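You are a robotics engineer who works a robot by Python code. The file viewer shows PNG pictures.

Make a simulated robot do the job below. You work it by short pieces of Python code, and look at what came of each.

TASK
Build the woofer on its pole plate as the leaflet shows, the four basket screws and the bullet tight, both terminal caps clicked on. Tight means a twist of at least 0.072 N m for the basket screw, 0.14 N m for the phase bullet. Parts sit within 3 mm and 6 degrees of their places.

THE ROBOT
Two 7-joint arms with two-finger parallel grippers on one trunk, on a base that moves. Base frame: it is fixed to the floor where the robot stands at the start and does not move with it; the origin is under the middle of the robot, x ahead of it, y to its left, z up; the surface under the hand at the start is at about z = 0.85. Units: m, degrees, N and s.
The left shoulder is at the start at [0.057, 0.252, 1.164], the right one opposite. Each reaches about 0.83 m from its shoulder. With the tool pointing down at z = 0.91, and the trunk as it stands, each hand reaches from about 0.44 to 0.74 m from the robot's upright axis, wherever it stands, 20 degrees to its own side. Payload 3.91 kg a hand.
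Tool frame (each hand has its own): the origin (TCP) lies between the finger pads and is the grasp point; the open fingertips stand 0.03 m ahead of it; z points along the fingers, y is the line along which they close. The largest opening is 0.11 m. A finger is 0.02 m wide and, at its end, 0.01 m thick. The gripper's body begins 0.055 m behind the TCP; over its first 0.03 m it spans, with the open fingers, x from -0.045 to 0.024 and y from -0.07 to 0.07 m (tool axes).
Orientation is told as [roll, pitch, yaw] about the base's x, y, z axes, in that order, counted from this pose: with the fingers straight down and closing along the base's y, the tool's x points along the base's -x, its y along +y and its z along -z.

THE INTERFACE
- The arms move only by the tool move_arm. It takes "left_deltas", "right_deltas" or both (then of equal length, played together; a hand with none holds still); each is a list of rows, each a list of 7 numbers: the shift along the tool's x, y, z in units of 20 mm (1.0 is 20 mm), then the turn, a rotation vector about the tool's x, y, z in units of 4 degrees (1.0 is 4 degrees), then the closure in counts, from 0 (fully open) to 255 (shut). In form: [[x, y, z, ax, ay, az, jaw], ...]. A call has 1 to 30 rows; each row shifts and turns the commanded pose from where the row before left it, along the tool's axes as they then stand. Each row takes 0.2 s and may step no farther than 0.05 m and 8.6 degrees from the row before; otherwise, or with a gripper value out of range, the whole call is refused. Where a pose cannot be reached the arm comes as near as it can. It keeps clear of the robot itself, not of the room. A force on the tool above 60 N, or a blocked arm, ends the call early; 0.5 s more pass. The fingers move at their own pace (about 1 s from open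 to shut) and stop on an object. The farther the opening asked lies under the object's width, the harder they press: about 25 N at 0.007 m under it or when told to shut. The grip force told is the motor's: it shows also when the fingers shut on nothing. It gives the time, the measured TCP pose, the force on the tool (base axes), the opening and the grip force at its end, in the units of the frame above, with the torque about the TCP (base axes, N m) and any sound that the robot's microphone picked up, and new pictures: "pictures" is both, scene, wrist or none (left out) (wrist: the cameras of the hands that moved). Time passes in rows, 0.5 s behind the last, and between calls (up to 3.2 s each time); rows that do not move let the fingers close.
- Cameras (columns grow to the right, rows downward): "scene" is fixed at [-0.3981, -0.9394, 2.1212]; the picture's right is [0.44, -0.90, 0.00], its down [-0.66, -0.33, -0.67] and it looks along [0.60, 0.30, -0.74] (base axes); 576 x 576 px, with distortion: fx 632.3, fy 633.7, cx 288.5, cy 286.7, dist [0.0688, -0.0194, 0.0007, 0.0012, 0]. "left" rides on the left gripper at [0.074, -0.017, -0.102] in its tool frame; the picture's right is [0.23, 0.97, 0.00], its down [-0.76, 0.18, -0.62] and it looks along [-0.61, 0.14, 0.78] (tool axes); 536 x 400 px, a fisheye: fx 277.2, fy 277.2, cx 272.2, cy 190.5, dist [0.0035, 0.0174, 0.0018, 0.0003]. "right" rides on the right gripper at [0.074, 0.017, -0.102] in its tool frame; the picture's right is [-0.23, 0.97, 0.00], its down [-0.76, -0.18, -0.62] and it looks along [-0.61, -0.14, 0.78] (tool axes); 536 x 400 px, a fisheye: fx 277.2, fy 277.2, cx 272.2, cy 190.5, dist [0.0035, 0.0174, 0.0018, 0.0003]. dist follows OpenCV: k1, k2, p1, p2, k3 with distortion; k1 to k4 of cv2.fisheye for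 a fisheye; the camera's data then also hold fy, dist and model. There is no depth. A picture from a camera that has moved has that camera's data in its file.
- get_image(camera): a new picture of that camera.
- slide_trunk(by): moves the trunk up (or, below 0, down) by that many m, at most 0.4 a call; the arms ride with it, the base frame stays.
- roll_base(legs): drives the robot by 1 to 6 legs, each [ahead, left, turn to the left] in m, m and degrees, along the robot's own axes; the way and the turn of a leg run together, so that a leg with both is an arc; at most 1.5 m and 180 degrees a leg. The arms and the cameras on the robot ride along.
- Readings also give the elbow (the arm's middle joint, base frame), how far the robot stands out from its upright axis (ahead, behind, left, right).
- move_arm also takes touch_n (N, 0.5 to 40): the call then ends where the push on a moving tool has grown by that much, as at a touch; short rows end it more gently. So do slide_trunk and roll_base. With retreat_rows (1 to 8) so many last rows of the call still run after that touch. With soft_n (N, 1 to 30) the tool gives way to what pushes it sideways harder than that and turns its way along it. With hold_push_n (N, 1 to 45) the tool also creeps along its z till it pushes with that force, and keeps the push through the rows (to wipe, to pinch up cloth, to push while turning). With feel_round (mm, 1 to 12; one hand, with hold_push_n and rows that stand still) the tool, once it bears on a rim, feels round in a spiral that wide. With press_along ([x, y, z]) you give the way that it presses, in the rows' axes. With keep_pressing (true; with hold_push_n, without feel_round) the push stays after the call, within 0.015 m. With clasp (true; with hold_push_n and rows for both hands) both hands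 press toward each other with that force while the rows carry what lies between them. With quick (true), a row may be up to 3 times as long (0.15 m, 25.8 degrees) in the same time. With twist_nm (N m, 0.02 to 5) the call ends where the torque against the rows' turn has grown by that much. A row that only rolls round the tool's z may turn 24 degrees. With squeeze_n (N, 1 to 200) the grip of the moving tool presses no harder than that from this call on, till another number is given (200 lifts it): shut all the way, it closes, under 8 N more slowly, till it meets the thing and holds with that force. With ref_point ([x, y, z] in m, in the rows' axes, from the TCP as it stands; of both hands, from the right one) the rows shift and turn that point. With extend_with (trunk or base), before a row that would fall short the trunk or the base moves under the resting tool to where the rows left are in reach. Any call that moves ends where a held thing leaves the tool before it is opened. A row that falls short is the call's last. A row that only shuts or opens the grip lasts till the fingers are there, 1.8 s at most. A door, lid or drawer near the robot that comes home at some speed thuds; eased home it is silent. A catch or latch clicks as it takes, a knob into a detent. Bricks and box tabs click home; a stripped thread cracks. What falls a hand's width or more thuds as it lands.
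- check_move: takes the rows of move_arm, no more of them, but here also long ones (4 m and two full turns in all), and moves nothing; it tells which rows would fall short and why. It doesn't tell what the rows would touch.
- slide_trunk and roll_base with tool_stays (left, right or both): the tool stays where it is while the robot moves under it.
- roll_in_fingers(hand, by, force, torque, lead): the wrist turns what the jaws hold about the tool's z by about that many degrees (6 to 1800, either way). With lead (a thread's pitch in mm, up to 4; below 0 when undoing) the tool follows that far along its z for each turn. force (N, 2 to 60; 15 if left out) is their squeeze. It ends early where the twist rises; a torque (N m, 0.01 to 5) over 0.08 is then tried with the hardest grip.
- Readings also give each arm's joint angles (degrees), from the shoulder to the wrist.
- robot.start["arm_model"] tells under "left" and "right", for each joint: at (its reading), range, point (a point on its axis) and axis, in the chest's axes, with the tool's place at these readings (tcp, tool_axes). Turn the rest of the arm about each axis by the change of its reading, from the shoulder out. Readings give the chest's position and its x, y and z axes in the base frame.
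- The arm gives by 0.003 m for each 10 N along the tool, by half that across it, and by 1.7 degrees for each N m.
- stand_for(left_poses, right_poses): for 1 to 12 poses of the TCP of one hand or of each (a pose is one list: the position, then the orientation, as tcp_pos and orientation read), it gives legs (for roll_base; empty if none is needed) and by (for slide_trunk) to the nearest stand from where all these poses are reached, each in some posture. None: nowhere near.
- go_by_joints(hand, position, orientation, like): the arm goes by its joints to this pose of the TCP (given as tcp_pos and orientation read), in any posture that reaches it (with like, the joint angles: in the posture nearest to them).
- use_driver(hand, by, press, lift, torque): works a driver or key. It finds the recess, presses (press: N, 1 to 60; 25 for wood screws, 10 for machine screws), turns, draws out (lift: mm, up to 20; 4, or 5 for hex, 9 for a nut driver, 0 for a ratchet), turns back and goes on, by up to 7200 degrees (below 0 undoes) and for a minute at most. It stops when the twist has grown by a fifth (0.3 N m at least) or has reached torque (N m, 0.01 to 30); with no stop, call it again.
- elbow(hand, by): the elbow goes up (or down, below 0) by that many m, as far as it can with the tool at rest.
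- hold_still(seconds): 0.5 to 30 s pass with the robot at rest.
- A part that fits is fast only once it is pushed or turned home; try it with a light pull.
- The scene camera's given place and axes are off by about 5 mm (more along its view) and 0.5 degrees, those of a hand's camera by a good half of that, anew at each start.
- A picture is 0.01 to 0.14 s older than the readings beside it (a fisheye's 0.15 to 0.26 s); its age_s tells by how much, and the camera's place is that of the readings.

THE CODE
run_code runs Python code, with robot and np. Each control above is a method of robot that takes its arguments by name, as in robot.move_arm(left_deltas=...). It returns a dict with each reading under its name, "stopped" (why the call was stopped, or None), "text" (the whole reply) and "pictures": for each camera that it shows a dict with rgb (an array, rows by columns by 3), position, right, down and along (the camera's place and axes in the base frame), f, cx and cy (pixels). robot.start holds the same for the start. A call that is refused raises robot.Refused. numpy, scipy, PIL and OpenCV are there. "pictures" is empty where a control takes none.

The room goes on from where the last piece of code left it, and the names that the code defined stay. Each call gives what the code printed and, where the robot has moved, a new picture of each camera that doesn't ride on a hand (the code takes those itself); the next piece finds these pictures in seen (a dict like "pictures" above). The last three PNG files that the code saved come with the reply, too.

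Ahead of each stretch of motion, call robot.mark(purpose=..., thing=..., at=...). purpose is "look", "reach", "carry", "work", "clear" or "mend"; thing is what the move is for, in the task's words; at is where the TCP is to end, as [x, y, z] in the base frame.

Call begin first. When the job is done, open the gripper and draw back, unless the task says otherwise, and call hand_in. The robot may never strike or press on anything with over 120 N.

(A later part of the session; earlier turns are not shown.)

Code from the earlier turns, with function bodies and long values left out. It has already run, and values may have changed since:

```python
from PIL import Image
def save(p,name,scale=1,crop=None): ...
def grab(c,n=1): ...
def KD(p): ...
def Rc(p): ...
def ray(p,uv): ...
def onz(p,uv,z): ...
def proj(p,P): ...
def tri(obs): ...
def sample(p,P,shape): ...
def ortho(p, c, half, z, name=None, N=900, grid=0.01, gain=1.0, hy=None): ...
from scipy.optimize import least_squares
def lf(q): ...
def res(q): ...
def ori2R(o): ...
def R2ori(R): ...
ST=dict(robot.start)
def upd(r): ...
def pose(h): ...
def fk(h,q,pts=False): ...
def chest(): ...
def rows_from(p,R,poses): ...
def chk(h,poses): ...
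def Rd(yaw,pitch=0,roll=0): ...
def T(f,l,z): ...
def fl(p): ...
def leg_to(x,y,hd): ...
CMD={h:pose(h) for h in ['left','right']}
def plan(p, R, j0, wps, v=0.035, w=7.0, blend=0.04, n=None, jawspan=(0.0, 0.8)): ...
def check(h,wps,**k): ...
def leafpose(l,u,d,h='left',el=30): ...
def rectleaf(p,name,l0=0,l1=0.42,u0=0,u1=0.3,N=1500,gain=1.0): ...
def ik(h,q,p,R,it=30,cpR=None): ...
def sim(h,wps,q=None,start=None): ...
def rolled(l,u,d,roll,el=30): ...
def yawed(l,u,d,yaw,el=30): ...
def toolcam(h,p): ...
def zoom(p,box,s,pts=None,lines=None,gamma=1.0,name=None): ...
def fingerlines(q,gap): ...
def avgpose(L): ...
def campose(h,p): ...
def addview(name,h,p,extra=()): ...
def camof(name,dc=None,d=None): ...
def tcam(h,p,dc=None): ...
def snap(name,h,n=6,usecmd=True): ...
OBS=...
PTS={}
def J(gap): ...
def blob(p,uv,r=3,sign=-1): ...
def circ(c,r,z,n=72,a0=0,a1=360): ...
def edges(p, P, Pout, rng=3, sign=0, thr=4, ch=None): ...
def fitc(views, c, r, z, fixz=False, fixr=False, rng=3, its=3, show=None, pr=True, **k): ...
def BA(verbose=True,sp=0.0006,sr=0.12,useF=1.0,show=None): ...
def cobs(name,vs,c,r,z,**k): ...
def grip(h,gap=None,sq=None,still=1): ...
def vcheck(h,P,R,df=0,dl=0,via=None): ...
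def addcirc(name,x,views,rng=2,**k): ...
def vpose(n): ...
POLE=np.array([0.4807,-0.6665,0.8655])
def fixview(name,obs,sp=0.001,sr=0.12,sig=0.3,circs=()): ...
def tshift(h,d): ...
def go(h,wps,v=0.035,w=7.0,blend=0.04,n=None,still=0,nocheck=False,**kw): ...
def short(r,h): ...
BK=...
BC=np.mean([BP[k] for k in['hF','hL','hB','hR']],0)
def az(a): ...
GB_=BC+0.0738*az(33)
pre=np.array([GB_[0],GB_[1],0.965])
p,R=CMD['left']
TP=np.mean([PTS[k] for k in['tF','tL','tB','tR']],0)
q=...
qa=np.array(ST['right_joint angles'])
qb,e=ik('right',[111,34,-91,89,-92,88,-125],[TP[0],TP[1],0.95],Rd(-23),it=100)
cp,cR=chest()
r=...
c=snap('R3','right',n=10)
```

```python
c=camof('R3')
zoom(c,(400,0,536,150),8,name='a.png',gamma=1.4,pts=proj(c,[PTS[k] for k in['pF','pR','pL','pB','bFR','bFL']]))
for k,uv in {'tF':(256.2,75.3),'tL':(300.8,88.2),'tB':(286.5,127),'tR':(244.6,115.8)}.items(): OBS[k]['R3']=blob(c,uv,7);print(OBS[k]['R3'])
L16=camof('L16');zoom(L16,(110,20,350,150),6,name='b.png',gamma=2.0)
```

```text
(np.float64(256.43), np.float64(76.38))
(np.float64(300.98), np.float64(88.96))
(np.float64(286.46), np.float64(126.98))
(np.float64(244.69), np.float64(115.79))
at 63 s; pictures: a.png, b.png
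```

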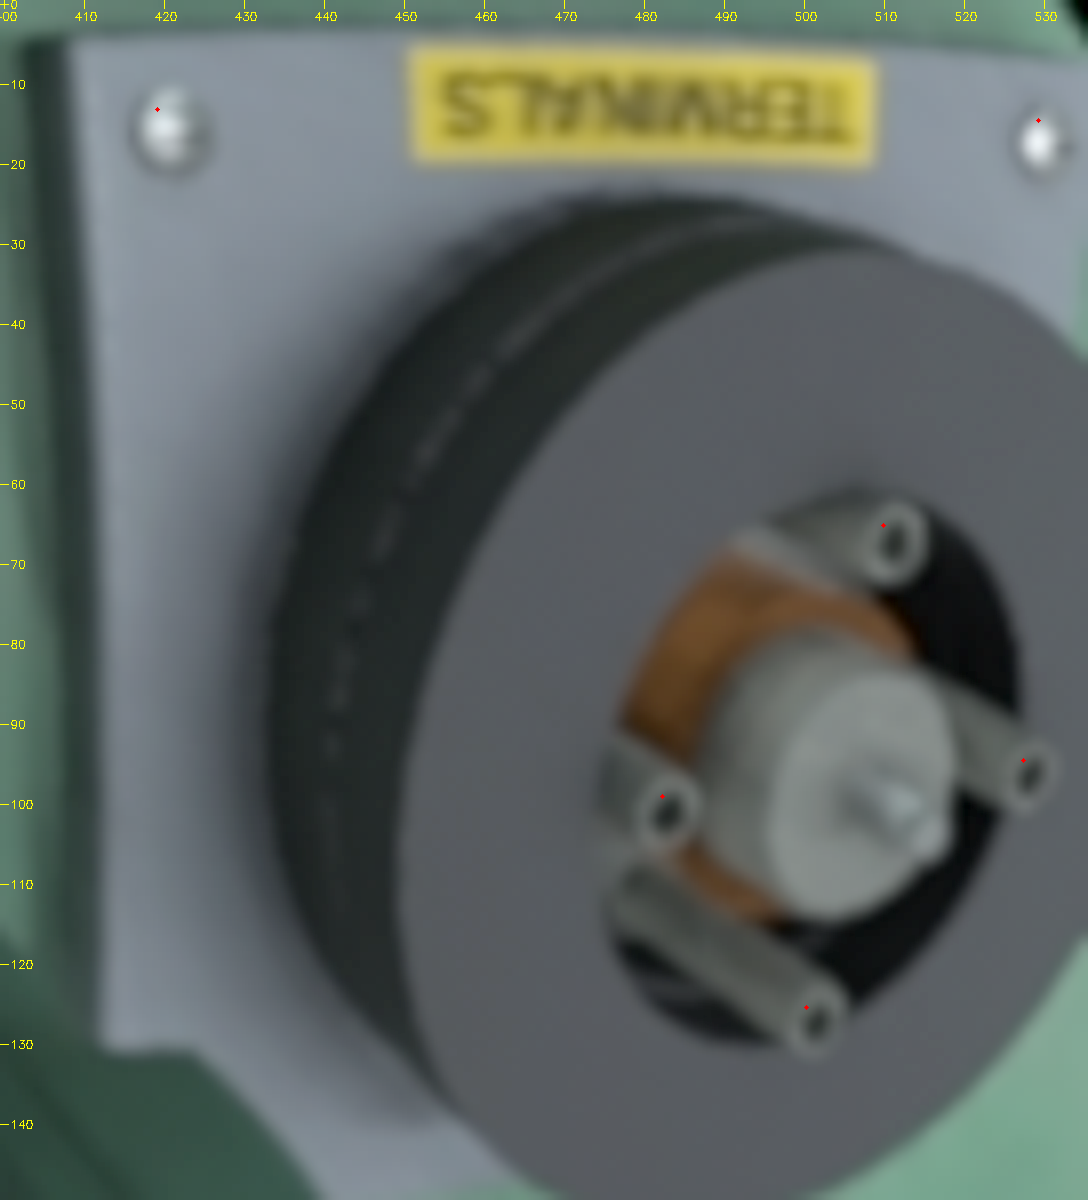

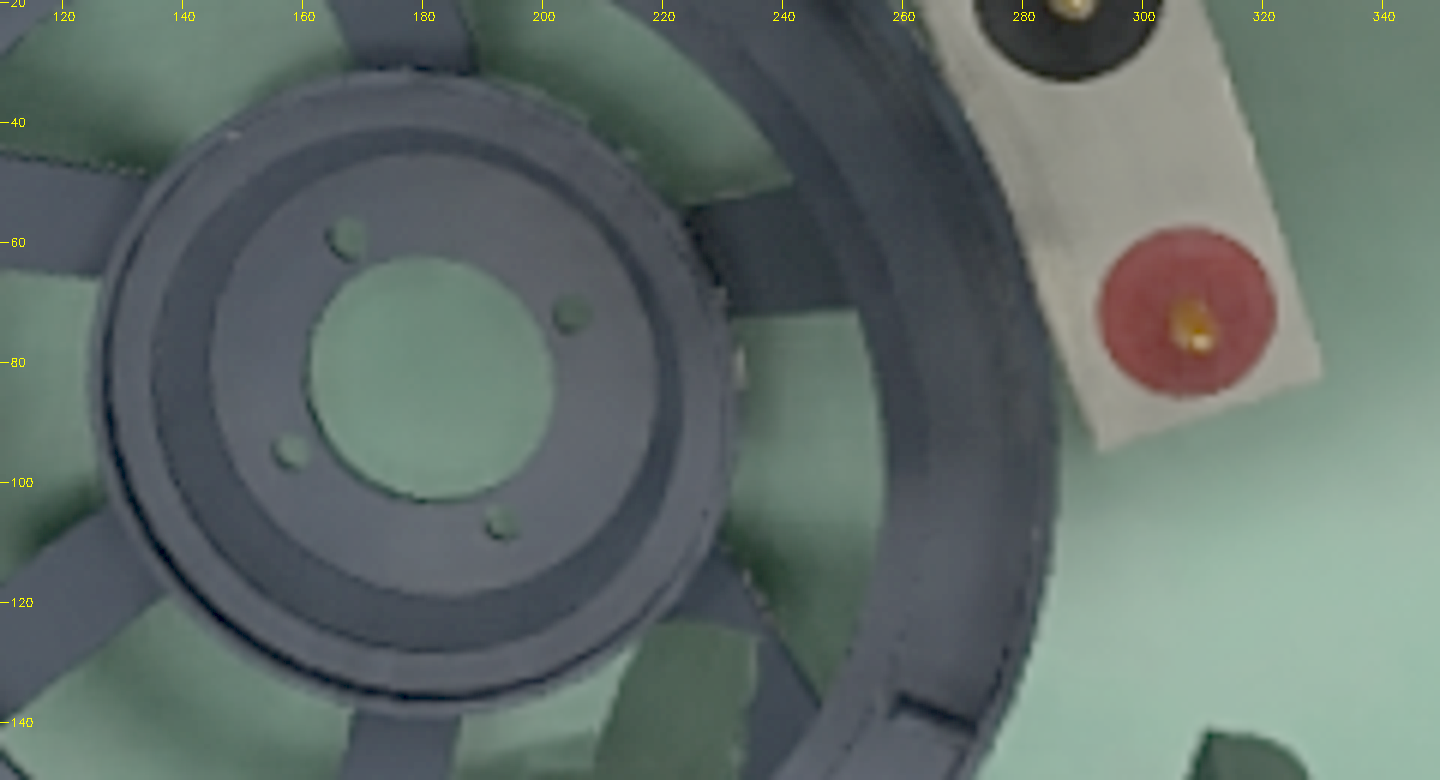

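```python
OBS['tF']['R3']=(256.3,75.5);OBS['tL']['R3']=(300.9,88.4)
for k,uv in {'pF':(511.3,67.0),'pR':(482.9,100.8),'pL':(528.2,96.3),'pB':(501.4,126.8),'bFR':(421.0,15.7),'bFL':(530,17.2)}.items(): OBS[k]['R3']=uv
for k in['hF','hL','hB','hR']: OBS[k]=dict(BK[k])
OBS['hF']['L16']=(167.3,59.3);OBS['hL']['L16']=(204.5,71.9);OBS['hB']['L16']=(193.1,106.8);OBS['hR']['L16']=(157.8,95.0)
BA(show=['p','t','h'])
c=camof('R3');TP=np.mean([PTS[k] for k in['tF','tL','tB','tR']],0);POLE[:2]=np.mean([PTS[k][:2] for k in['pF','pR','pL','pB']],0);print(TP,POLE)
to=fitc([(c,-130,90)],TP,0.045,TP[2],fixz=True,sign=0,show='a.png')
mg=fitc([(c,-140,-20),(c,100,170)],POLE,0.048,0.8895,fixr=True,sign=0,thr=3,show='b.png')
mi=fitc([(c,20,130)],POLE,0.0273,0.8895,fixr=True,sign=1,thr=3)
for k in['tF','tR']: print(fitc([c],PTS[k],0.0038,TP[2],fixz=True,sign=1))
```

```text
back [ 0.4808 -0.666   0.0445  0.8665]
left [ 0.76  0.38 -1.6 ] [-0.3   0.12  0.14] +- [0.43 0.21 1.54] [0.06 0.1  0.07]
right [-5.45  0.37  6.03] [ 0.02 -0.22 -0.1 ] +- [0.4  0.2  1.53] [0.06 0.09 0.07]
scene [-7.14 -5.86 -3.42] [-0.01 -0.12  0.05] +- [3.92 3.3  3.81] [0.12 0.18 0.08]
gb [ 0.0239  0.0456 -0.0644  0.0239  0.025  -0.0644 -0.0456  0.      0.0022] cost 86.0
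{'L1': 0.21, 'sc0': 0.15, 'R0': 0.15, 'L5': 0.22, 'R2': 0.14, 'L10': 0.14, 'R3': 0.17, 'R1': 0.13, 'L8': 0.2, 'L6': 0.39, 'L7': 0.13, 'L2': 0.11, 'L0': 0.22, 'L3': 0.07, 'L16': 0.07, 'backL5': 0.15, 'backL6': 0.15, 'backL1': 0.23, 'backL7': 0.24, 'backL8': 0.3, 'leftbolt': 0.12, 'leftfc': 0.35, 'rightbolt': 0.16, 'rightfc': 0.32}
pF [ 0.4596 -0.6572  0.8961] [0.4 0.3 1.6]
pR [ 0.4719 -0.6871  0.8964] [0.5 0.3 1.6]
pL [ 0.4896 -0.6447  0.8964] [0.5 0.3 1.6]
tF [ 0.3884 -0.8149  0.8546] [0.5 0.5 1.7]
tL [ 0.4145 -0.7952  0.8546] [0.5 0.4 1.7]
tB [ 0.4341 -0.8212  0.8543] [0.6 0.5 1.8]
tR [ 0.4081 -0.841   0.8542] [0.6 0.5 1.8]
pB [ 0.5019 -0.6749  0.8962] [0.5 0.4 1.6]
hF [ 0.2815 -0.4525  0.8512] [0.5 0.4 1.8]
hL [ 0.3116 -0.4404  0.8508] [0.5 0.4 1.8]
hB [ 0.3241 -0.4707  0.8503] [0.5 0.4 1.7]
hR [ 0.2937 -0.483   0.8508] [0.5 0.4 1.7]
[ 0.4112 -0.8181  0.8544] [ 0.4807 -0.666   0.8655]
circle c=(0.4112,-0.8181) r=0.0443 z=0.8544 n=[55] medres=0.08
circle c=(0.4821,-0.6664) r=0.0480 z=0.8906 n=[29, 8] medres=0.10
circle c=(0.4820,-0.6667) r=0.0273 z=0.8907 n=[27] medres=0.04
circle c=(0.3884,-0.8150) r=0.0039 z=0.8544 n=[88] medres=0.05
[ 0.3884 -0.815   0.0039  0.8544]
circle c=(0.4081,-0.8410) r=0.0037 z=0.8544 n=[88] medres=0.07
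[ 0.4081 -0.841   0.0037  0.8544]
at 63 s; pictures: a.png, b.png
```

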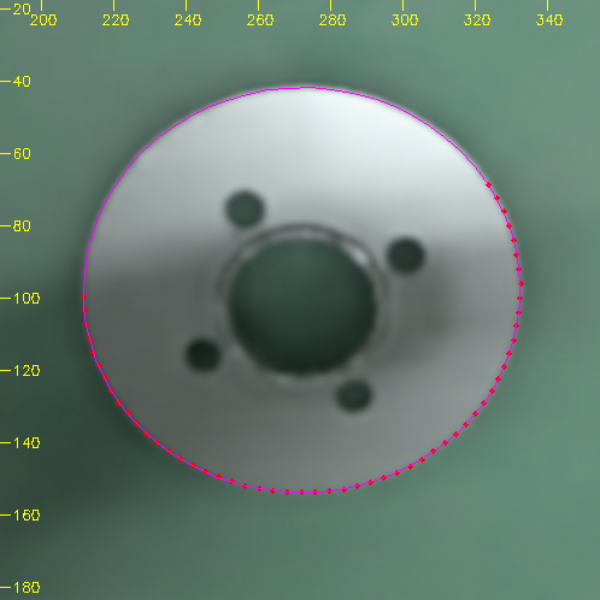

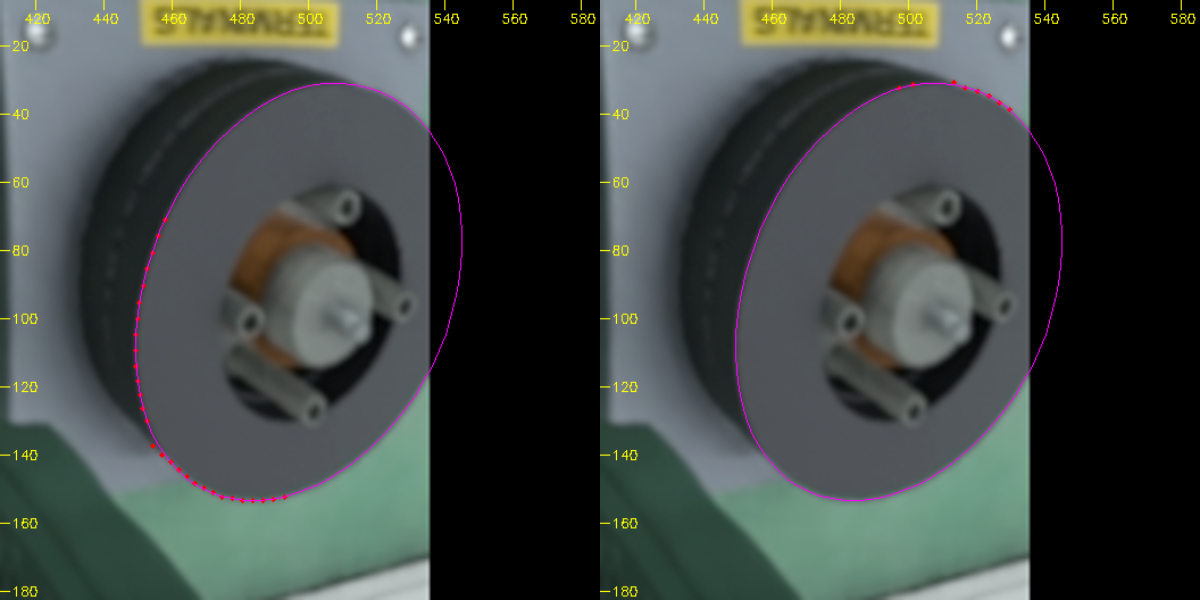

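```python
p,R=vpose('R3');print(p,CMD['right'][0])
g=np.array([TP[0],TP[1],0.8790])
r=go('right',[(g+[0,0,0.012],Rd(-23),J(0.102))],v=0.02)
r=go('right',[(g,Rd(-23))],v=0.003,touch_n=3)
c=snap('R4','right',n=10)
zoom(c,(150,40,400,240),5,name='a.png',pts=proj(c,[PTS[k] for k in['tF','tR','tL','tB']]))
```

```text
[ 0.4097 -0.8193  0.9499] [ 0.4109 -0.8184  0.95  ]
t=64.6 right pos=[0.4103, -0.8189, 0.8912] ori=[0.2, 0.1, -23.0] F=[-0.4, 0.5, -0.4] T=[0.01, 0.01, 0.0] gap=0.1019 grip=0.1 q=[107.2, 33.3, -92.6, 87.0, -95.7, 82.9, -125.8]  
   err mm [-0.9 -0.8  0.2] deg [ 0.22  0.01 -0.  ]
t=66.0 right pos=[0.4106, -0.8189, 0.8809] ori=[0.2, 0.0, -23.1] F=[0.1, 0.5, 1.8] T=[-0.13, 0.01, -0.01] gap=0.1019 grip=0.1 q=[106.2, 33.1, -93.0, 86.6, -96.5, 82.0, -125.7]  
   err mm [-0.6 -0.8  1.9] deg [ 0.18 -0.08 -0.1 ]
at 66 s; pictures: scene, a.png
```

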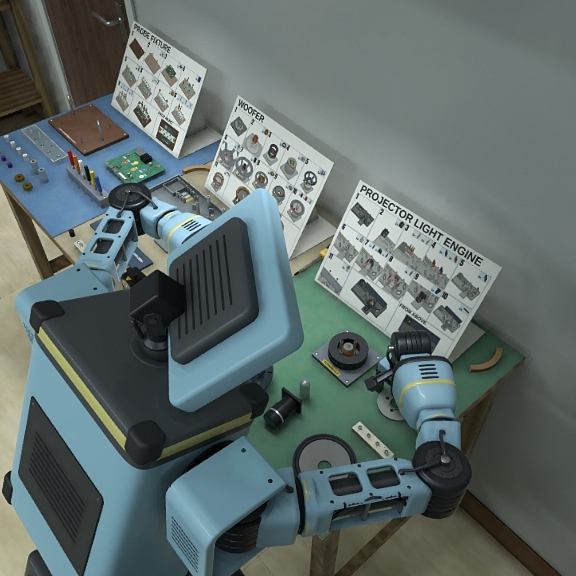

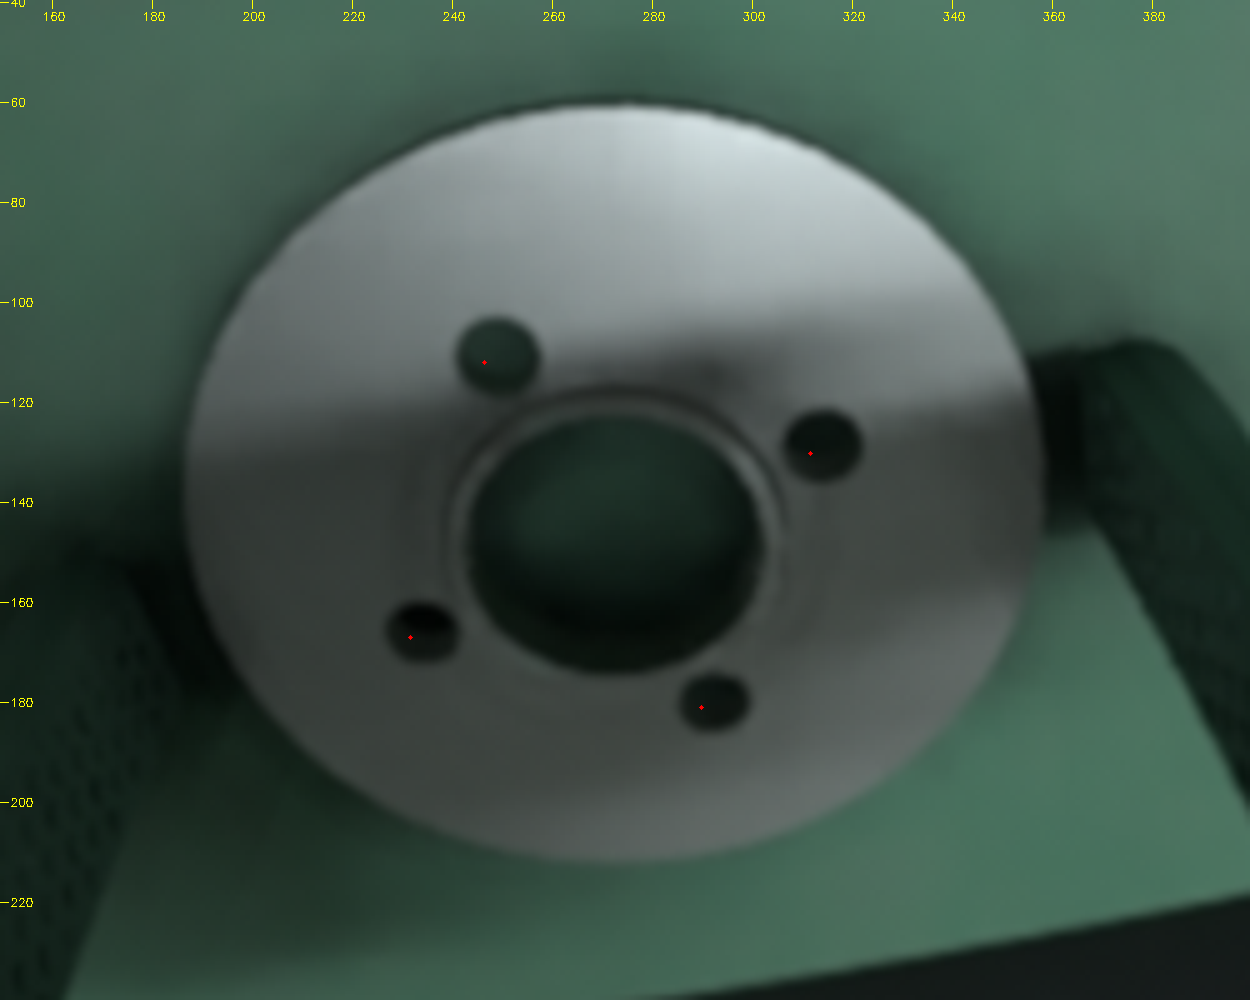

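```python
c=camof('R4')
o4={'tF':(249.2,110.8),'tL':(314.2,128.6),'tB':(292.4,179.9),'tR':(234.0,165.9)}
p,R=fixview('R4',o4)
print((TP-p)@R)
d=(TP-p)@R
r=go('right',[tshift('right',[d[0],d[1],-0.0016])],n=1)
r=grip('right',sq=30)
c=snap('R5','right',n=10)
p,R=CMD['right'];RT=Rd(-23-14.8)
robot.mark(purpose='carry',thing='top plate',at=[POLE[0],POLE[1],0.921])
tg=np.array([POLE[0],POLE[1],0.947])
r=go('right',[(p+[0,0,0.078],R),(tg+[0,0,0.011],RT),(tg,RT)],v=0.025,blend=0.03,still=2)
c2=snap('R6','right',n=10);save(c2,'r.png',2)
a=zoom(c,(210,90,340,200),6,gamma=1.5);b=zoom(c2,(210,90,340,200),6,gamma=1.5);Image.fromarray(np.hstack([a,b])).save('a.png')
```

```text
R4 pose [ 0.4107 -0.82    0.8801] [  0.08   0.03 -23.11] cmd [ 0.4112 -0.8181  0.879 ] res [[-0.1, -0.1], [0.1, 0.3], [-0.1, -0.0], [0.0, -0.1]]
[0.0003 0.002  0.0257]
t=66.6 right pos=[0.4116, -0.8173, 0.8804] ori=[0.1, 0.0, -23.1] F=[-0.2, 0.5, 0.0] T=[0.02, -0.02, 0.01] gap=0.1019 grip=0.0 q=[106.3, 32.7, -93.0, 86.4, -96.5, 82.2, -125.5]  
   err mm [-0.1 -1.2 -0.2] deg [ 0.09 -0.04 -0.1 ]
t=67.6 right pos=[0.4116, -0.8173, 0.8805] ori=[0.1, 0.0, -23.1] F=[-0.7, -0.7, -0.5] T=[-0.01, 0.0, 0.02] gap=0.0872 grip=24.9 q=[106.3, 32.7, -93.0, 86.4, -96.5, 82.2, -125.5] ['right_mean force: [0.1, 0.02, -0.02]'] 
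t=70.6 right pos=[0.4814, -0.6655, 0.9472] ori=[-0.1, 0.2, -37.7] F=[-0.6, -1.1, -2.1] T=[-0.02, -0.01, -0.01] gap=0.0872 grip=25.4 q=[111.3, 8.4, -89.2, 71.3, -92.8, 89.4, -102.3] ['right_mean force: [-0.26, -0.09, -2.71]'] 
   err mm [0.7 0.5 0.2] deg [0.04 0.22 0.1 ]
at 71 s; pictures: scene, r.png, a.png
```

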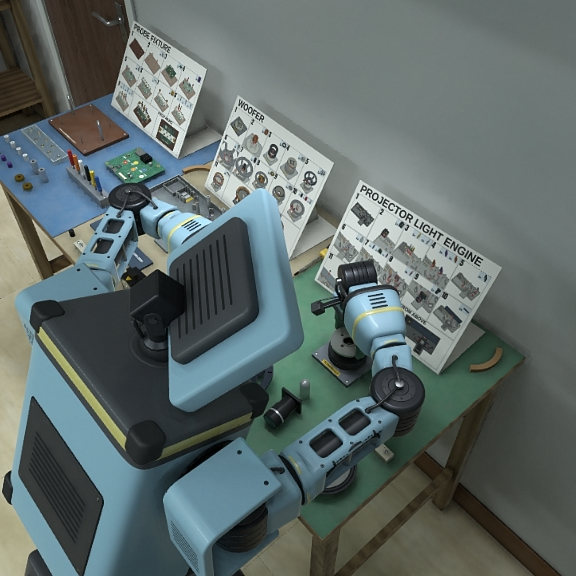

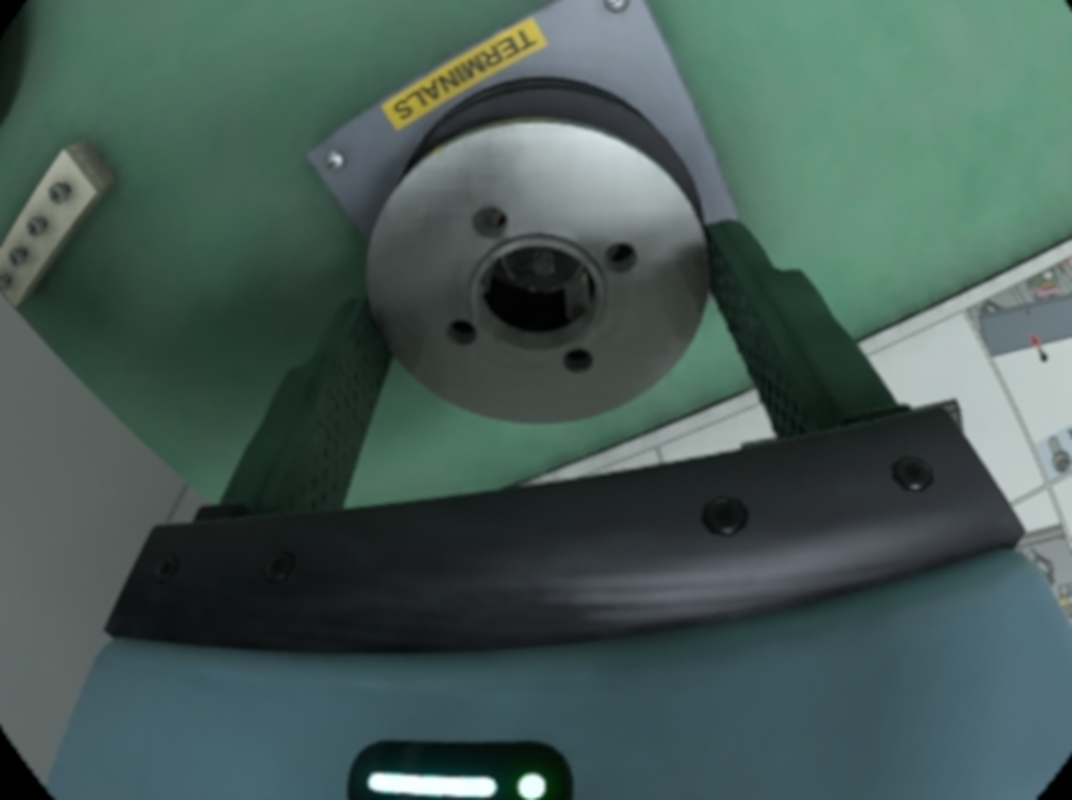

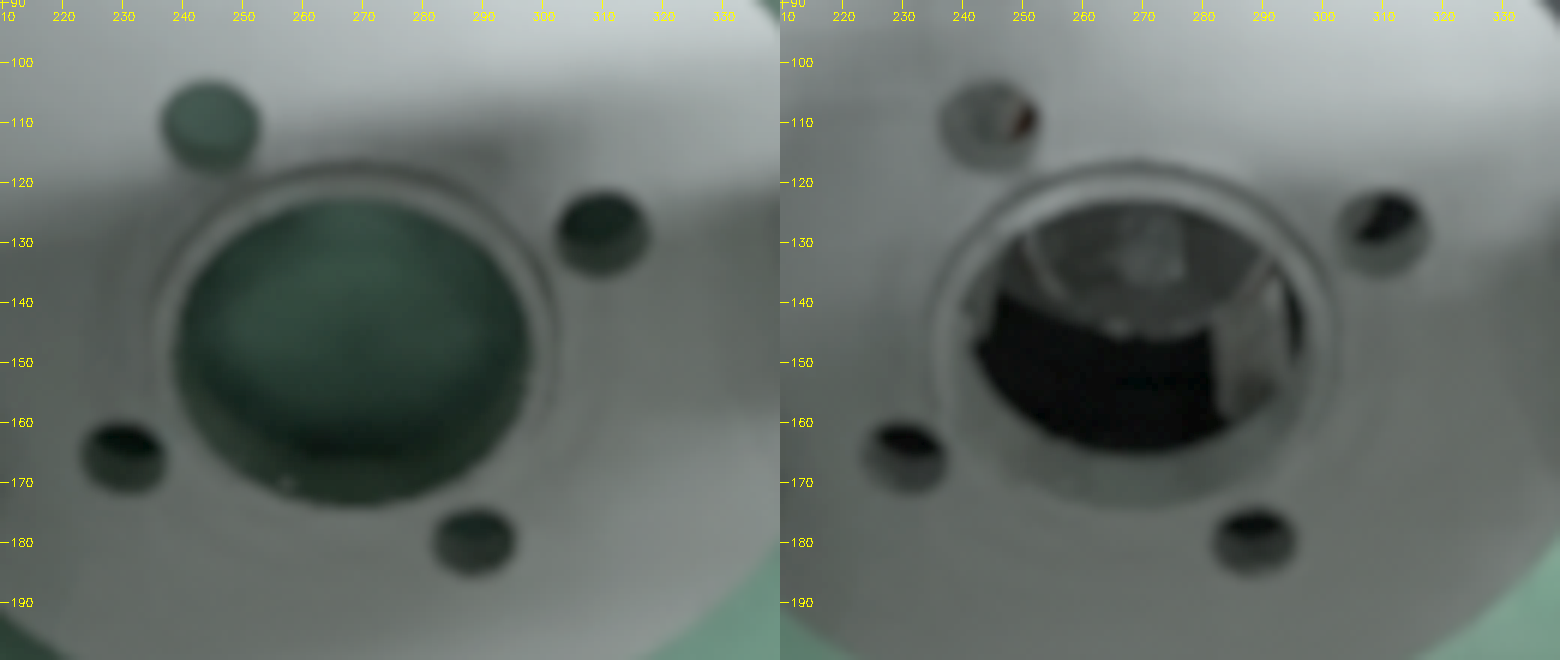

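```python
c=camof('R6')
a=zoom(c,(140,0,340,100),7,gamma=1.3,pts=proj(c,[PTS[k] for k in['bFR','bFL']]));Image.fromarray(a).save('a.png')
zoom(c,(0,60,70,160),8,gamma=1.3,pts=proj(c,[PTS[k] for k in['s1','s2','s3','s4']]),name='b.png')
def ringpose(q,uvs,r,z0,angs):
    def f(x):
        P=np.array([[x[0]+r*np.cos(np.radians(x[3]+a)),x[1]+r*np.sin(np.radians(x[3]+a)),x[2]] for a in angs]);return (proj(q,P)-np.array(uvs)).ravel()
    o=least_squares(f,[0,0,z0,0],x_scale=[.001,.001,.001,1]);return o.x,np.round(o.fun,2)
q=tcam('right',c)
H5=[(244.7,110.8),(310.0,128.5),(288.6,179.9),(230.2,166.0)]
print(ringpose(q,H5,0.02305,0.026,[0,90,180,270]))
print(ringpose(q,list(o4.values()),0.02305,0.026,[0,90,180,270]))
Pp=np.array([PTS[k] for k in['pF','pL','pB','pR']]);print(np.linalg.norm(Pp[:,:2]-POLE[:2],axis=1),np.degrees(np.arctan2(Pp[:,1]-POLE[1],Pp[:,0]-POLE[0])))
```

```text
(array([  0.0008,  -0.    ,   0.0256, -15.3477]), array([-0.02, -0.08, -0.09,  0.05,  0.06,  0.07,  0.05, -0.03]))
(array([  0.0003,   0.002 ,   0.0257, -15.3057]), array([-0.05, -0.15, -0.08,  0.08,  0.02,  0.08,  0.13,  0.  ]))
[0.0229 0.023  0.023  0.0229] [ 157.5099   67.3599  -22.8879 -112.7852]
at 71 s; pictures: a.png, b.png
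```

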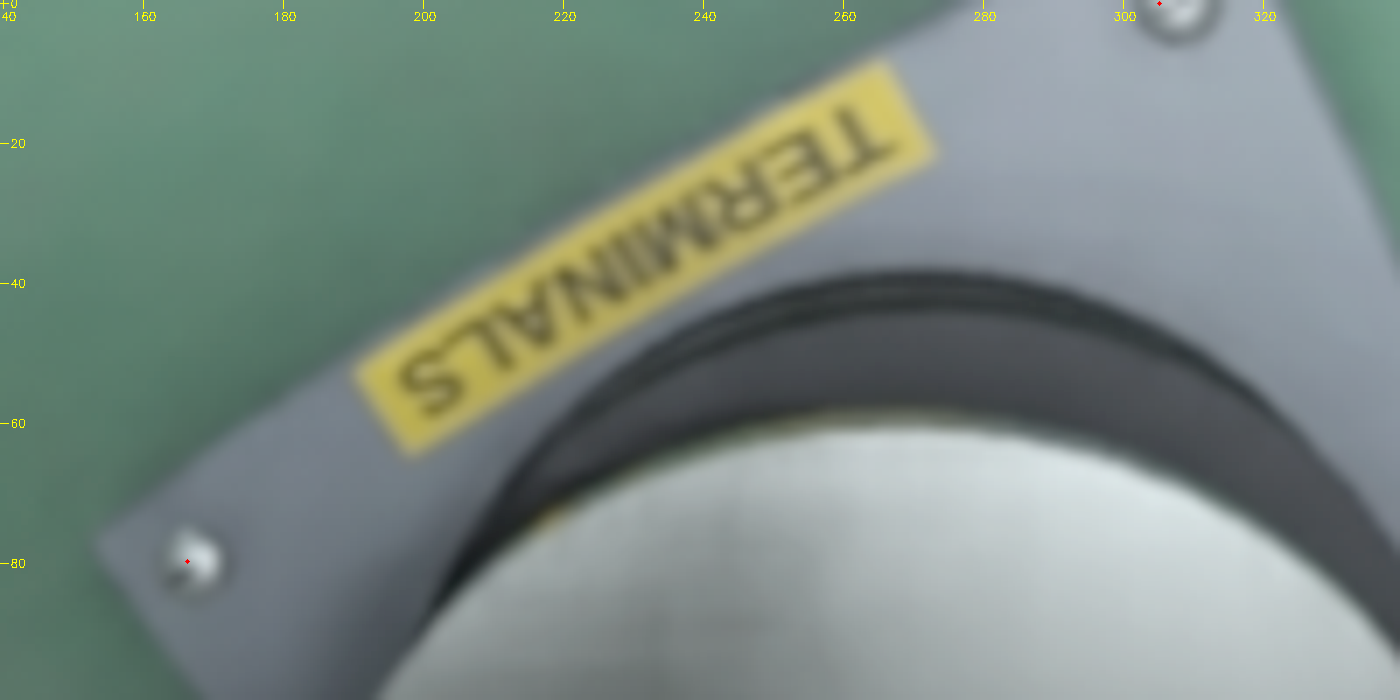

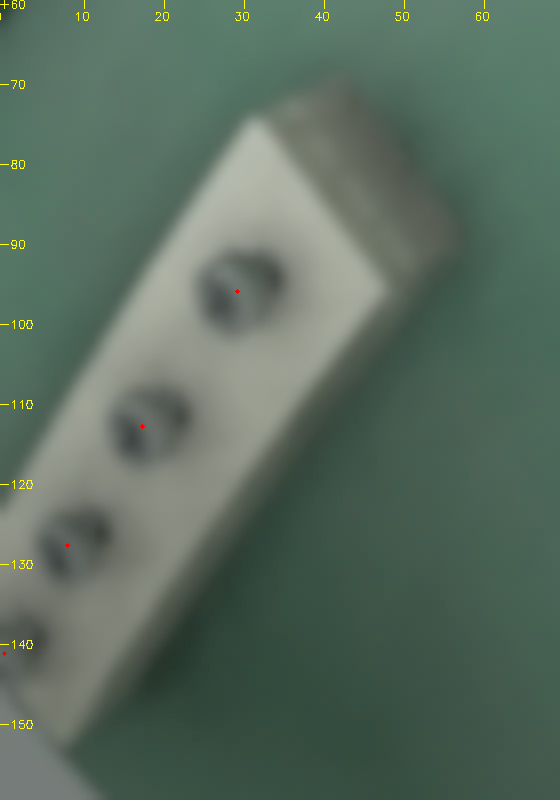

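```python
p,R=fixview('R6',{'bFR':(166.9,80.0),'bFL':(307.8,0.0),'pB':(288.0,154.3)},sig=0.5)
d=(np.r_[POLE[:2],0.8963]-p)@R;print(d)
p1,R=tshift('right',[d[0]-0.0008,d[1],d[2]-0.0316-0.002])
r=go('right',[(p1,Rd(-38.0))],v=0.008,still=1)
c=snap('R7','right',n=12)
zoom(c,(210,90,340,200),10,gamma=1.7,name='a.png',pts=proj(c,[PTS[k] for k in['pF','pR','pL','pB']]))
```

```text
R6 pose [ 0.4805 -0.6671  0.9472] [ -0.09   0.1  -37.74] cmd [ 0.4807 -0.666   0.947 ] res [[0.6, -0.9], [-1.4, -0.3], [0.2, 1.7]]
[0.0004 0.0011 0.0509]
t=71.8 right pos=[0.4824, -0.6654, 0.9282] ori=[-0.1, 0.3, -37.7] F=[-0.6, 1.0, -2.8] T=[-0.03, 0.0, -0.04] gap=0.0872 grip=24.9 q=[109.9, 8.1, -90.0, 70.5, -93.9, 87.9, -102.8]  
   err mm [ 0.6 -0.1 -1.5] deg [0.11 0.3  0.3 ]
at 72 s; pictures: scene, a.png
```

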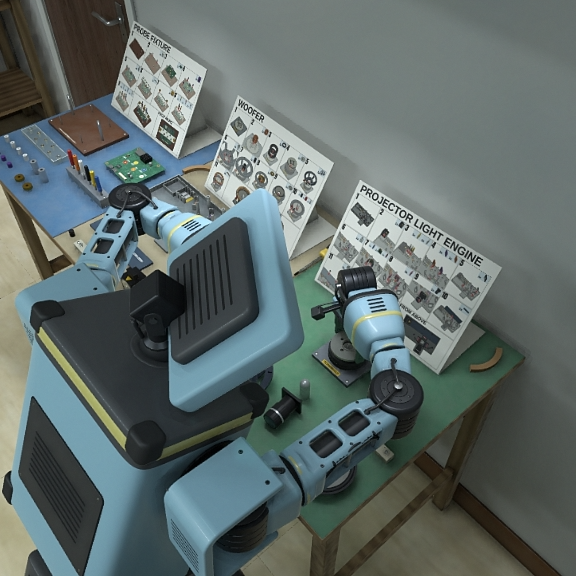

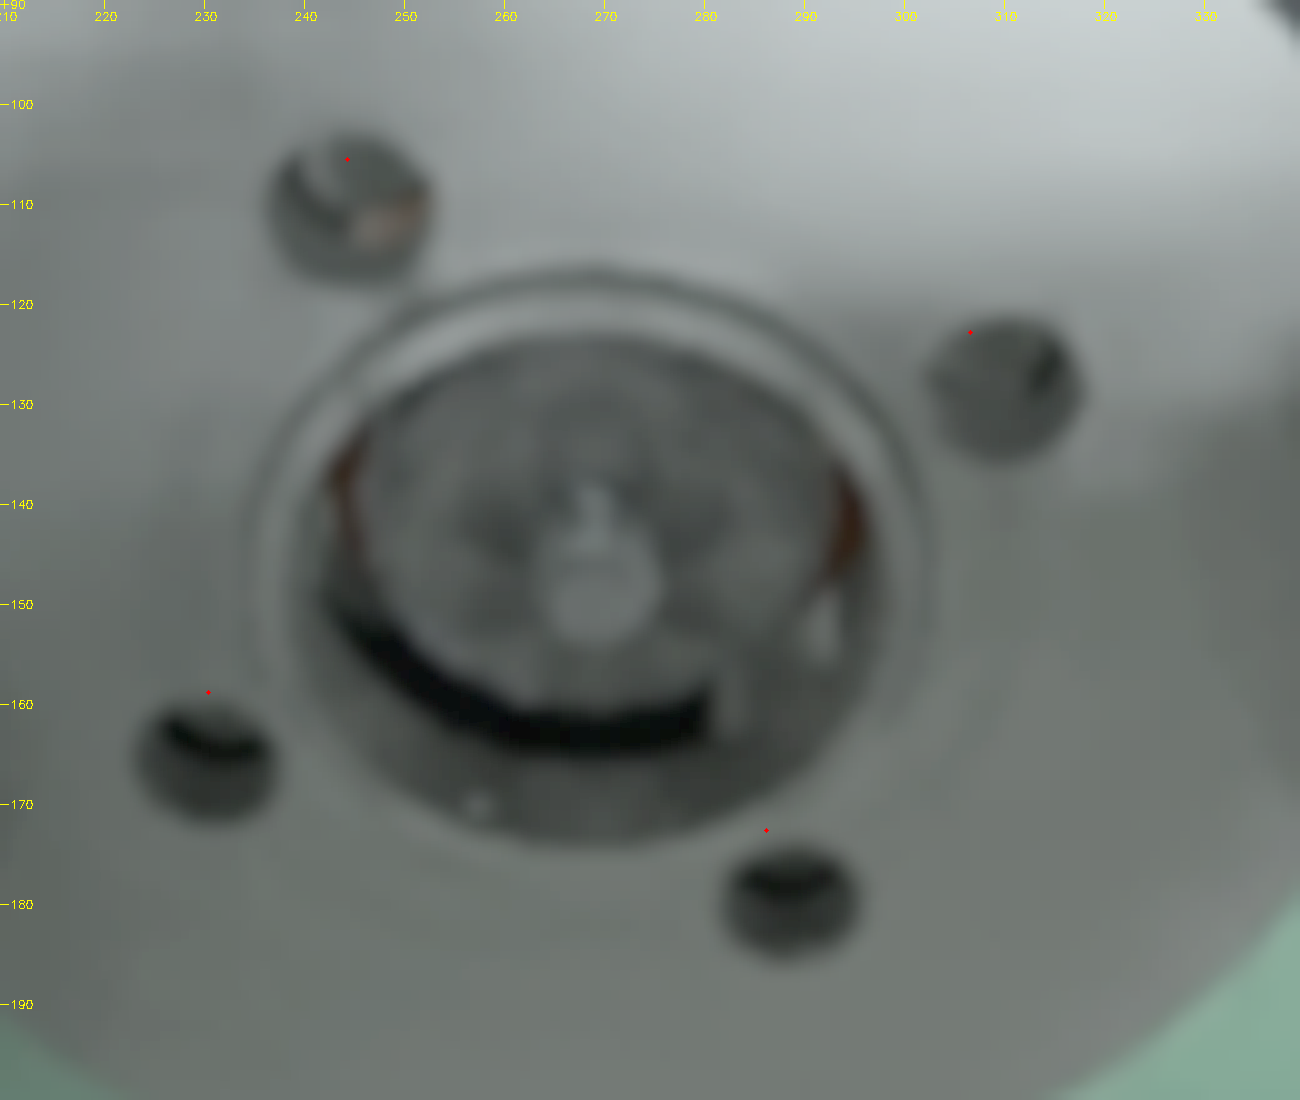

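```python
p,R=fixview('L15',{'pR':(234.6,133.1),'pB':(244.0,186.6),'pL':(302.9,183.0),'pF':(302.5,127.8)})
X,e=tri([(camof('R3'),(515.0,104.3)),(camof('L11'),(270.0,187.2)),(camof('L15'),(270.9,167.3)),(camof('L10'),(272.6,138.8)),(camof('L14'),(269.4,140.2))]);print(X,e)
PTS['stud']=X
xp=fitc([(camof('L11'),-80,40),(camof('L15'),-60,60),(camof('R3'),-40,70)],POLE,0.012,0.896,sign=-1,thr=3)
c=camof('R7');q=tcam('right',c)
for zz in(0.033,0.035):
    x=fitc([(q,130,235)],(0.0008,0),xp[2],zz,fixz=True,fixr=True,sign=-1)
    print(onz(q,(269.3,148.2),zz-(X[2]-xp[3])))
L=[proj(q,circ((0.0008+0.02297*np.cos(np.radians(a-15.35)),0.02297*np.sin(np.radians(a-15.35))),0.0033,0.0336)) for a in(0,90,180,270)]
L+=[proj(q,circ((0.0008,0),xp[2],0.0336+0.8963-xp[3])),proj(q,circ((0.0008,0),0.003,0.0336+0.8963-X[2]))]
zoom(c,(210,90,340,200),10,gamma=1.9,name='a.png',lines=L)
```

```text
L15 pose [ 0.4827 -0.6661  0.9118] [-0.15  0.2   4.91] cmd [ 0.4817 -0.6661  0.9133] res [[0.3, 0.1], [-0.5, -0.3], [0.5, -0.1], [-0.3, 0.3]]
[ 0.4809 -0.666   0.9045] [array([-0.7, -1. ]), array([0.1, 1.8]), array([0. , 1.1]), array([-0.2,  0.3]), array([ 0.6, -1. ])]
circle c=(0.4807,-0.6661) r=0.0110 z=0.8978 n=[30, 30, 27] medres=0.43
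circle c=(-0.0004,-0.0005) r=0.0110 z=0.0330 n=[19] medres=0.18
[0.0001 0.0003 0.0263]
circle c=(-0.0017,-0.0005) r=0.0110 z=0.0350 n=[16] medres=0.13
[-0.0011  0.      0.0283]
at 72 s; pictures: a.png
```

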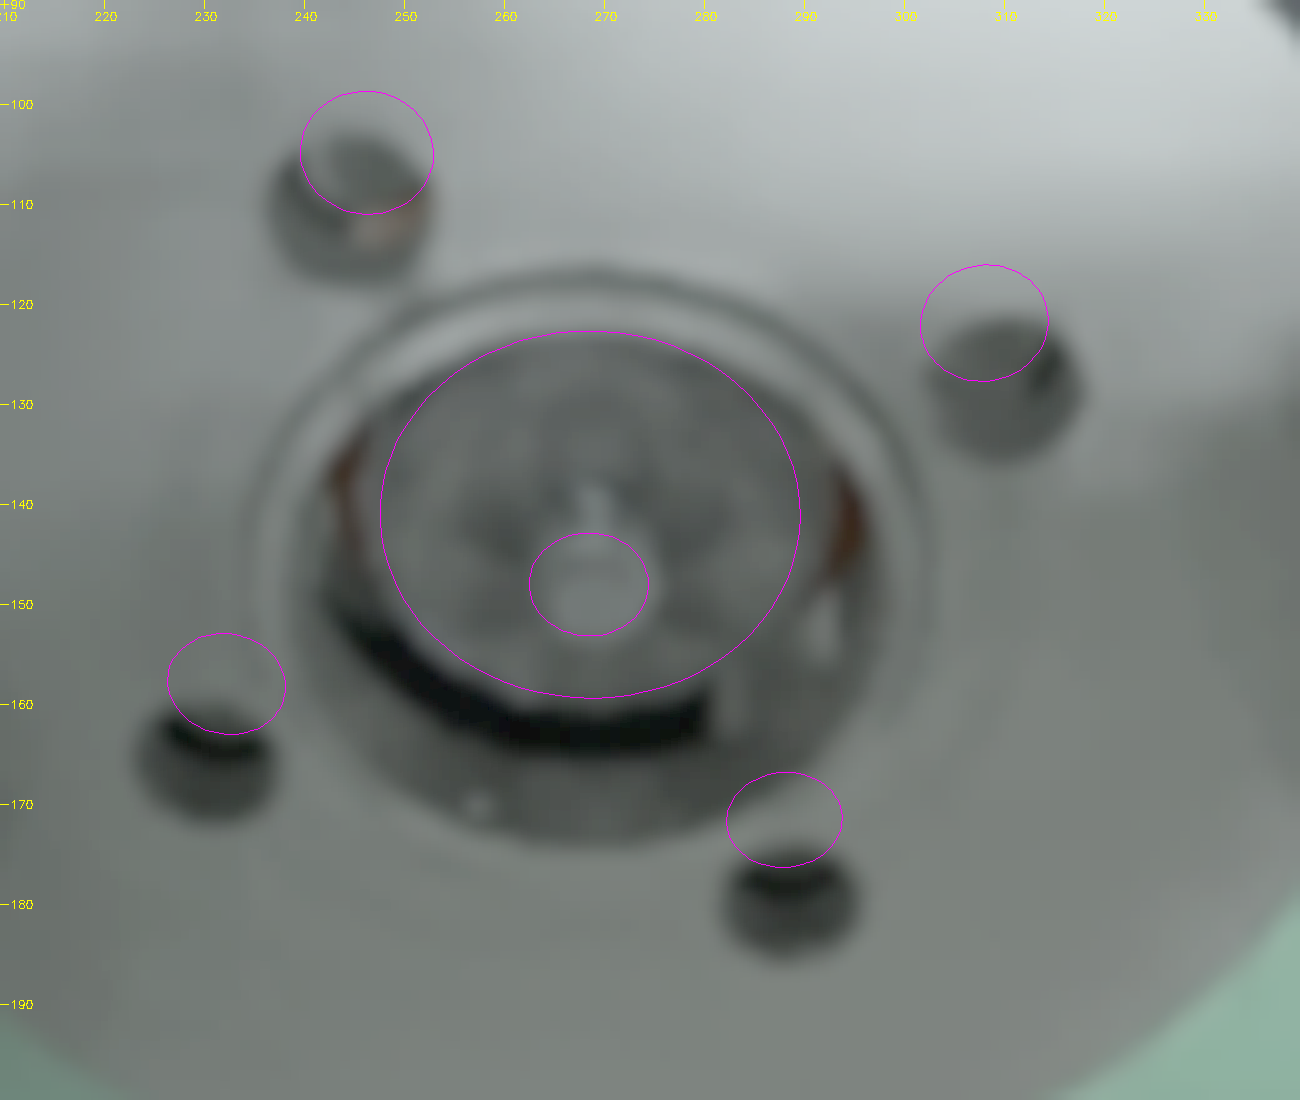

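```python
p1,R=tshift('right',[0.0002,0.0001,0.0115])
r=go('right',[(p1,R)],v=0.0016,touch_n=6)
c=snap('R8','right',n=12,usecmd=False)
zoom(c,(210,90,340,200),8,gamma=1.7,name='a.png')
```

```text
t=74.0 right pos=[0.4825, -0.6659, 0.9235] ori=[-0.1, 0.2, -37.7] F=[-0.5, -0.1, -2.4] T=[-0.01, -0.01, -0.01] gap=0.0872 grip=25.1 q=[109.4, 8.0, -90.3, 70.3, -94.2, 87.5, -102.9] ["stopped in row 8 (right hand): the force on the tool changed by as much as was asked; the commanded pose now lies on the row's line, as far along as the tool got"] 
   err mm [ 0.8 -0.8  5.3] deg [0.04 0.22 0.3 ]
at 74 s; pictures: scene, a.png
```

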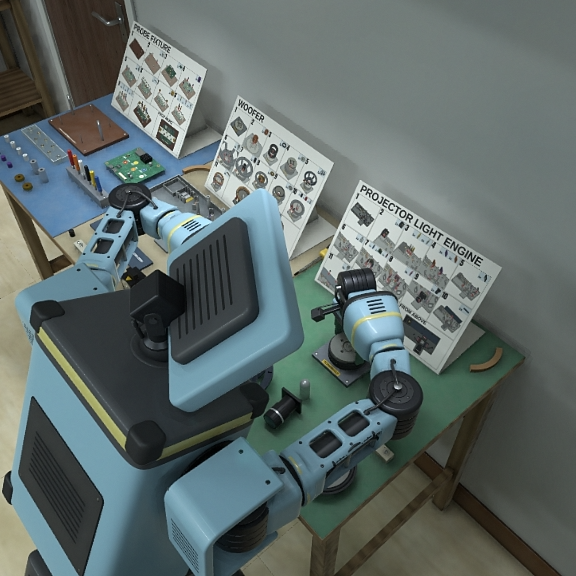

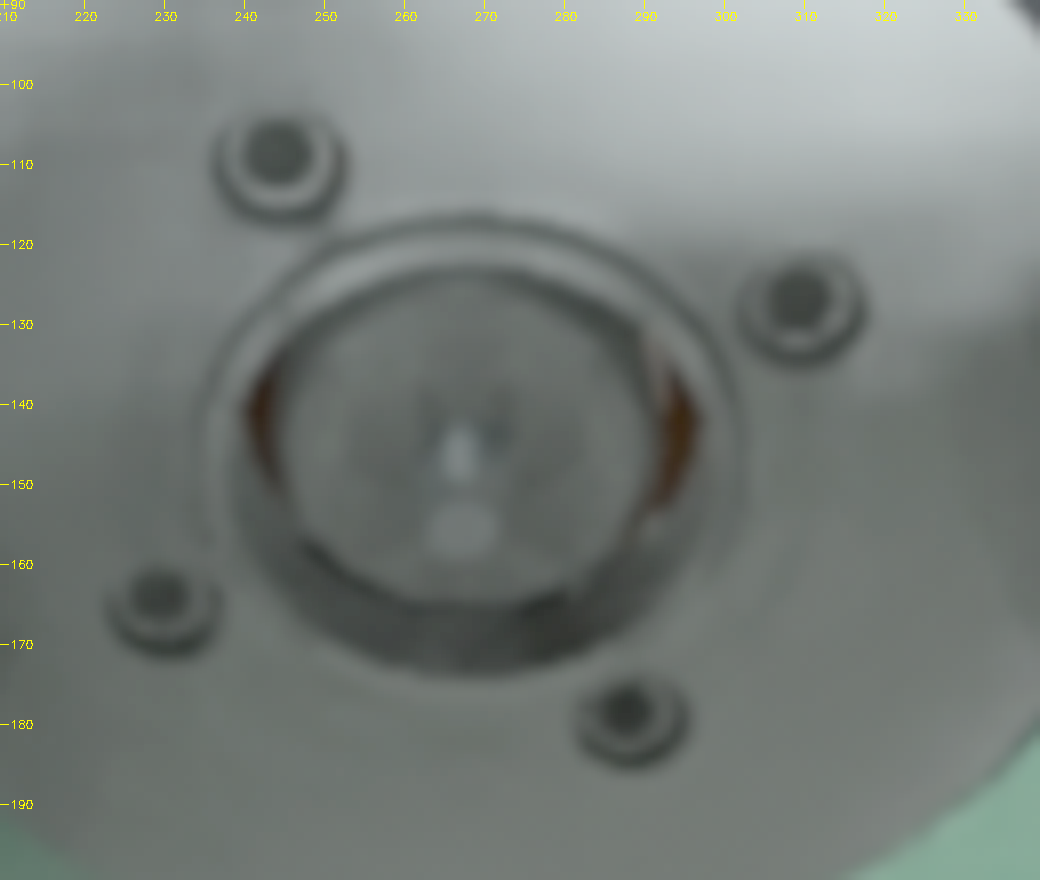

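```python
r=go('right',[tshift('right',[0,0,0.001])],n=1)
robot.mark(purpose='clear',thing='top plate',at=[0.48,-0.667,0.98])
r=grip('right',gap=0.106,still=0)
p,R=CMD['right'];s1=PTS['s1'];print([PTS[k] for k in['s1','s2','s3','s4']])
robot.mark(purpose='reach',thing='basket screw',at=[s1[0],s1[1],0.895])
r=go('right',[(p+[0,0,0.04],R),(np.array([s1[0]+0.02,s1[1]+0.01,0.96]),Rd(-23),J(0.03)),(np.array([s1[0],s1[1],0.925]),Rd(-22.8),J(0.02))],v=0.03,still=2)
c=snap('R9','right',n=12);save(c,'r.png',2)
zoom(c,(130,90,320,200),8,gamma=1.2,name='a.png',pts=proj(c,[PTS[k] for k in['s1','s2','s3','s4']]))
```

```text
t=74.2 right pos=[0.4826, -0.6659, 0.9234] ori=[-0.1, 0.2, -37.7] F=[-1.4, -0.1, -1.2] T=[0.02, -0.01, -0.02] gap=0.0872 grip=25.1 q=[109.4, 8.0, -90.3, 70.2, -94.2, 87.4, -102.9]  
   err mm [ 0.9 -0.7  0.9] deg [0.04 0.22 0.3 ]
t=74.8 right pos=[0.4817, -0.6663, 0.9218] ori=[0.1, 0.2, -38.2] F=[0.9, 0.5, -0.3] T=[-0.02, 0.0, -0.02] gap=0.1063 grip=0.0 q=[109.2, 8.1, -90.3, 70.4, -94.4, 87.3, -102.3] ['right_mean force: [0.31, -0.46, -0.11]'] 
[array([ 0.308 , -0.7686,  0.8677]), array([ 0.2976, -0.793 ,  0.8679]), array([ 0.2876, -0.8171,  0.868 ]), array([ 0.2778, -0.841 ,  0.8682])]
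t=77.9 right pos=[0.3085, -0.7692, 0.9244] ori=[-0.2, -0.1, -22.8] F=[0.2, 0.5, 0.0] T=[-0.01, 0.0, -0.01] gap=0.0195 grip=0.1 q=[107.5, 43.3, -90.0, 116.1, -96.8, 88.1, -107.3] ['right_mean force: [-0.27, 0.17, 0.04]'] 
   err mm [ 0.5 -0.6 -0.6] deg [-0.22 -0.01 -0.  ]
at 78 s; pictures: scene, r.png, a.png
```

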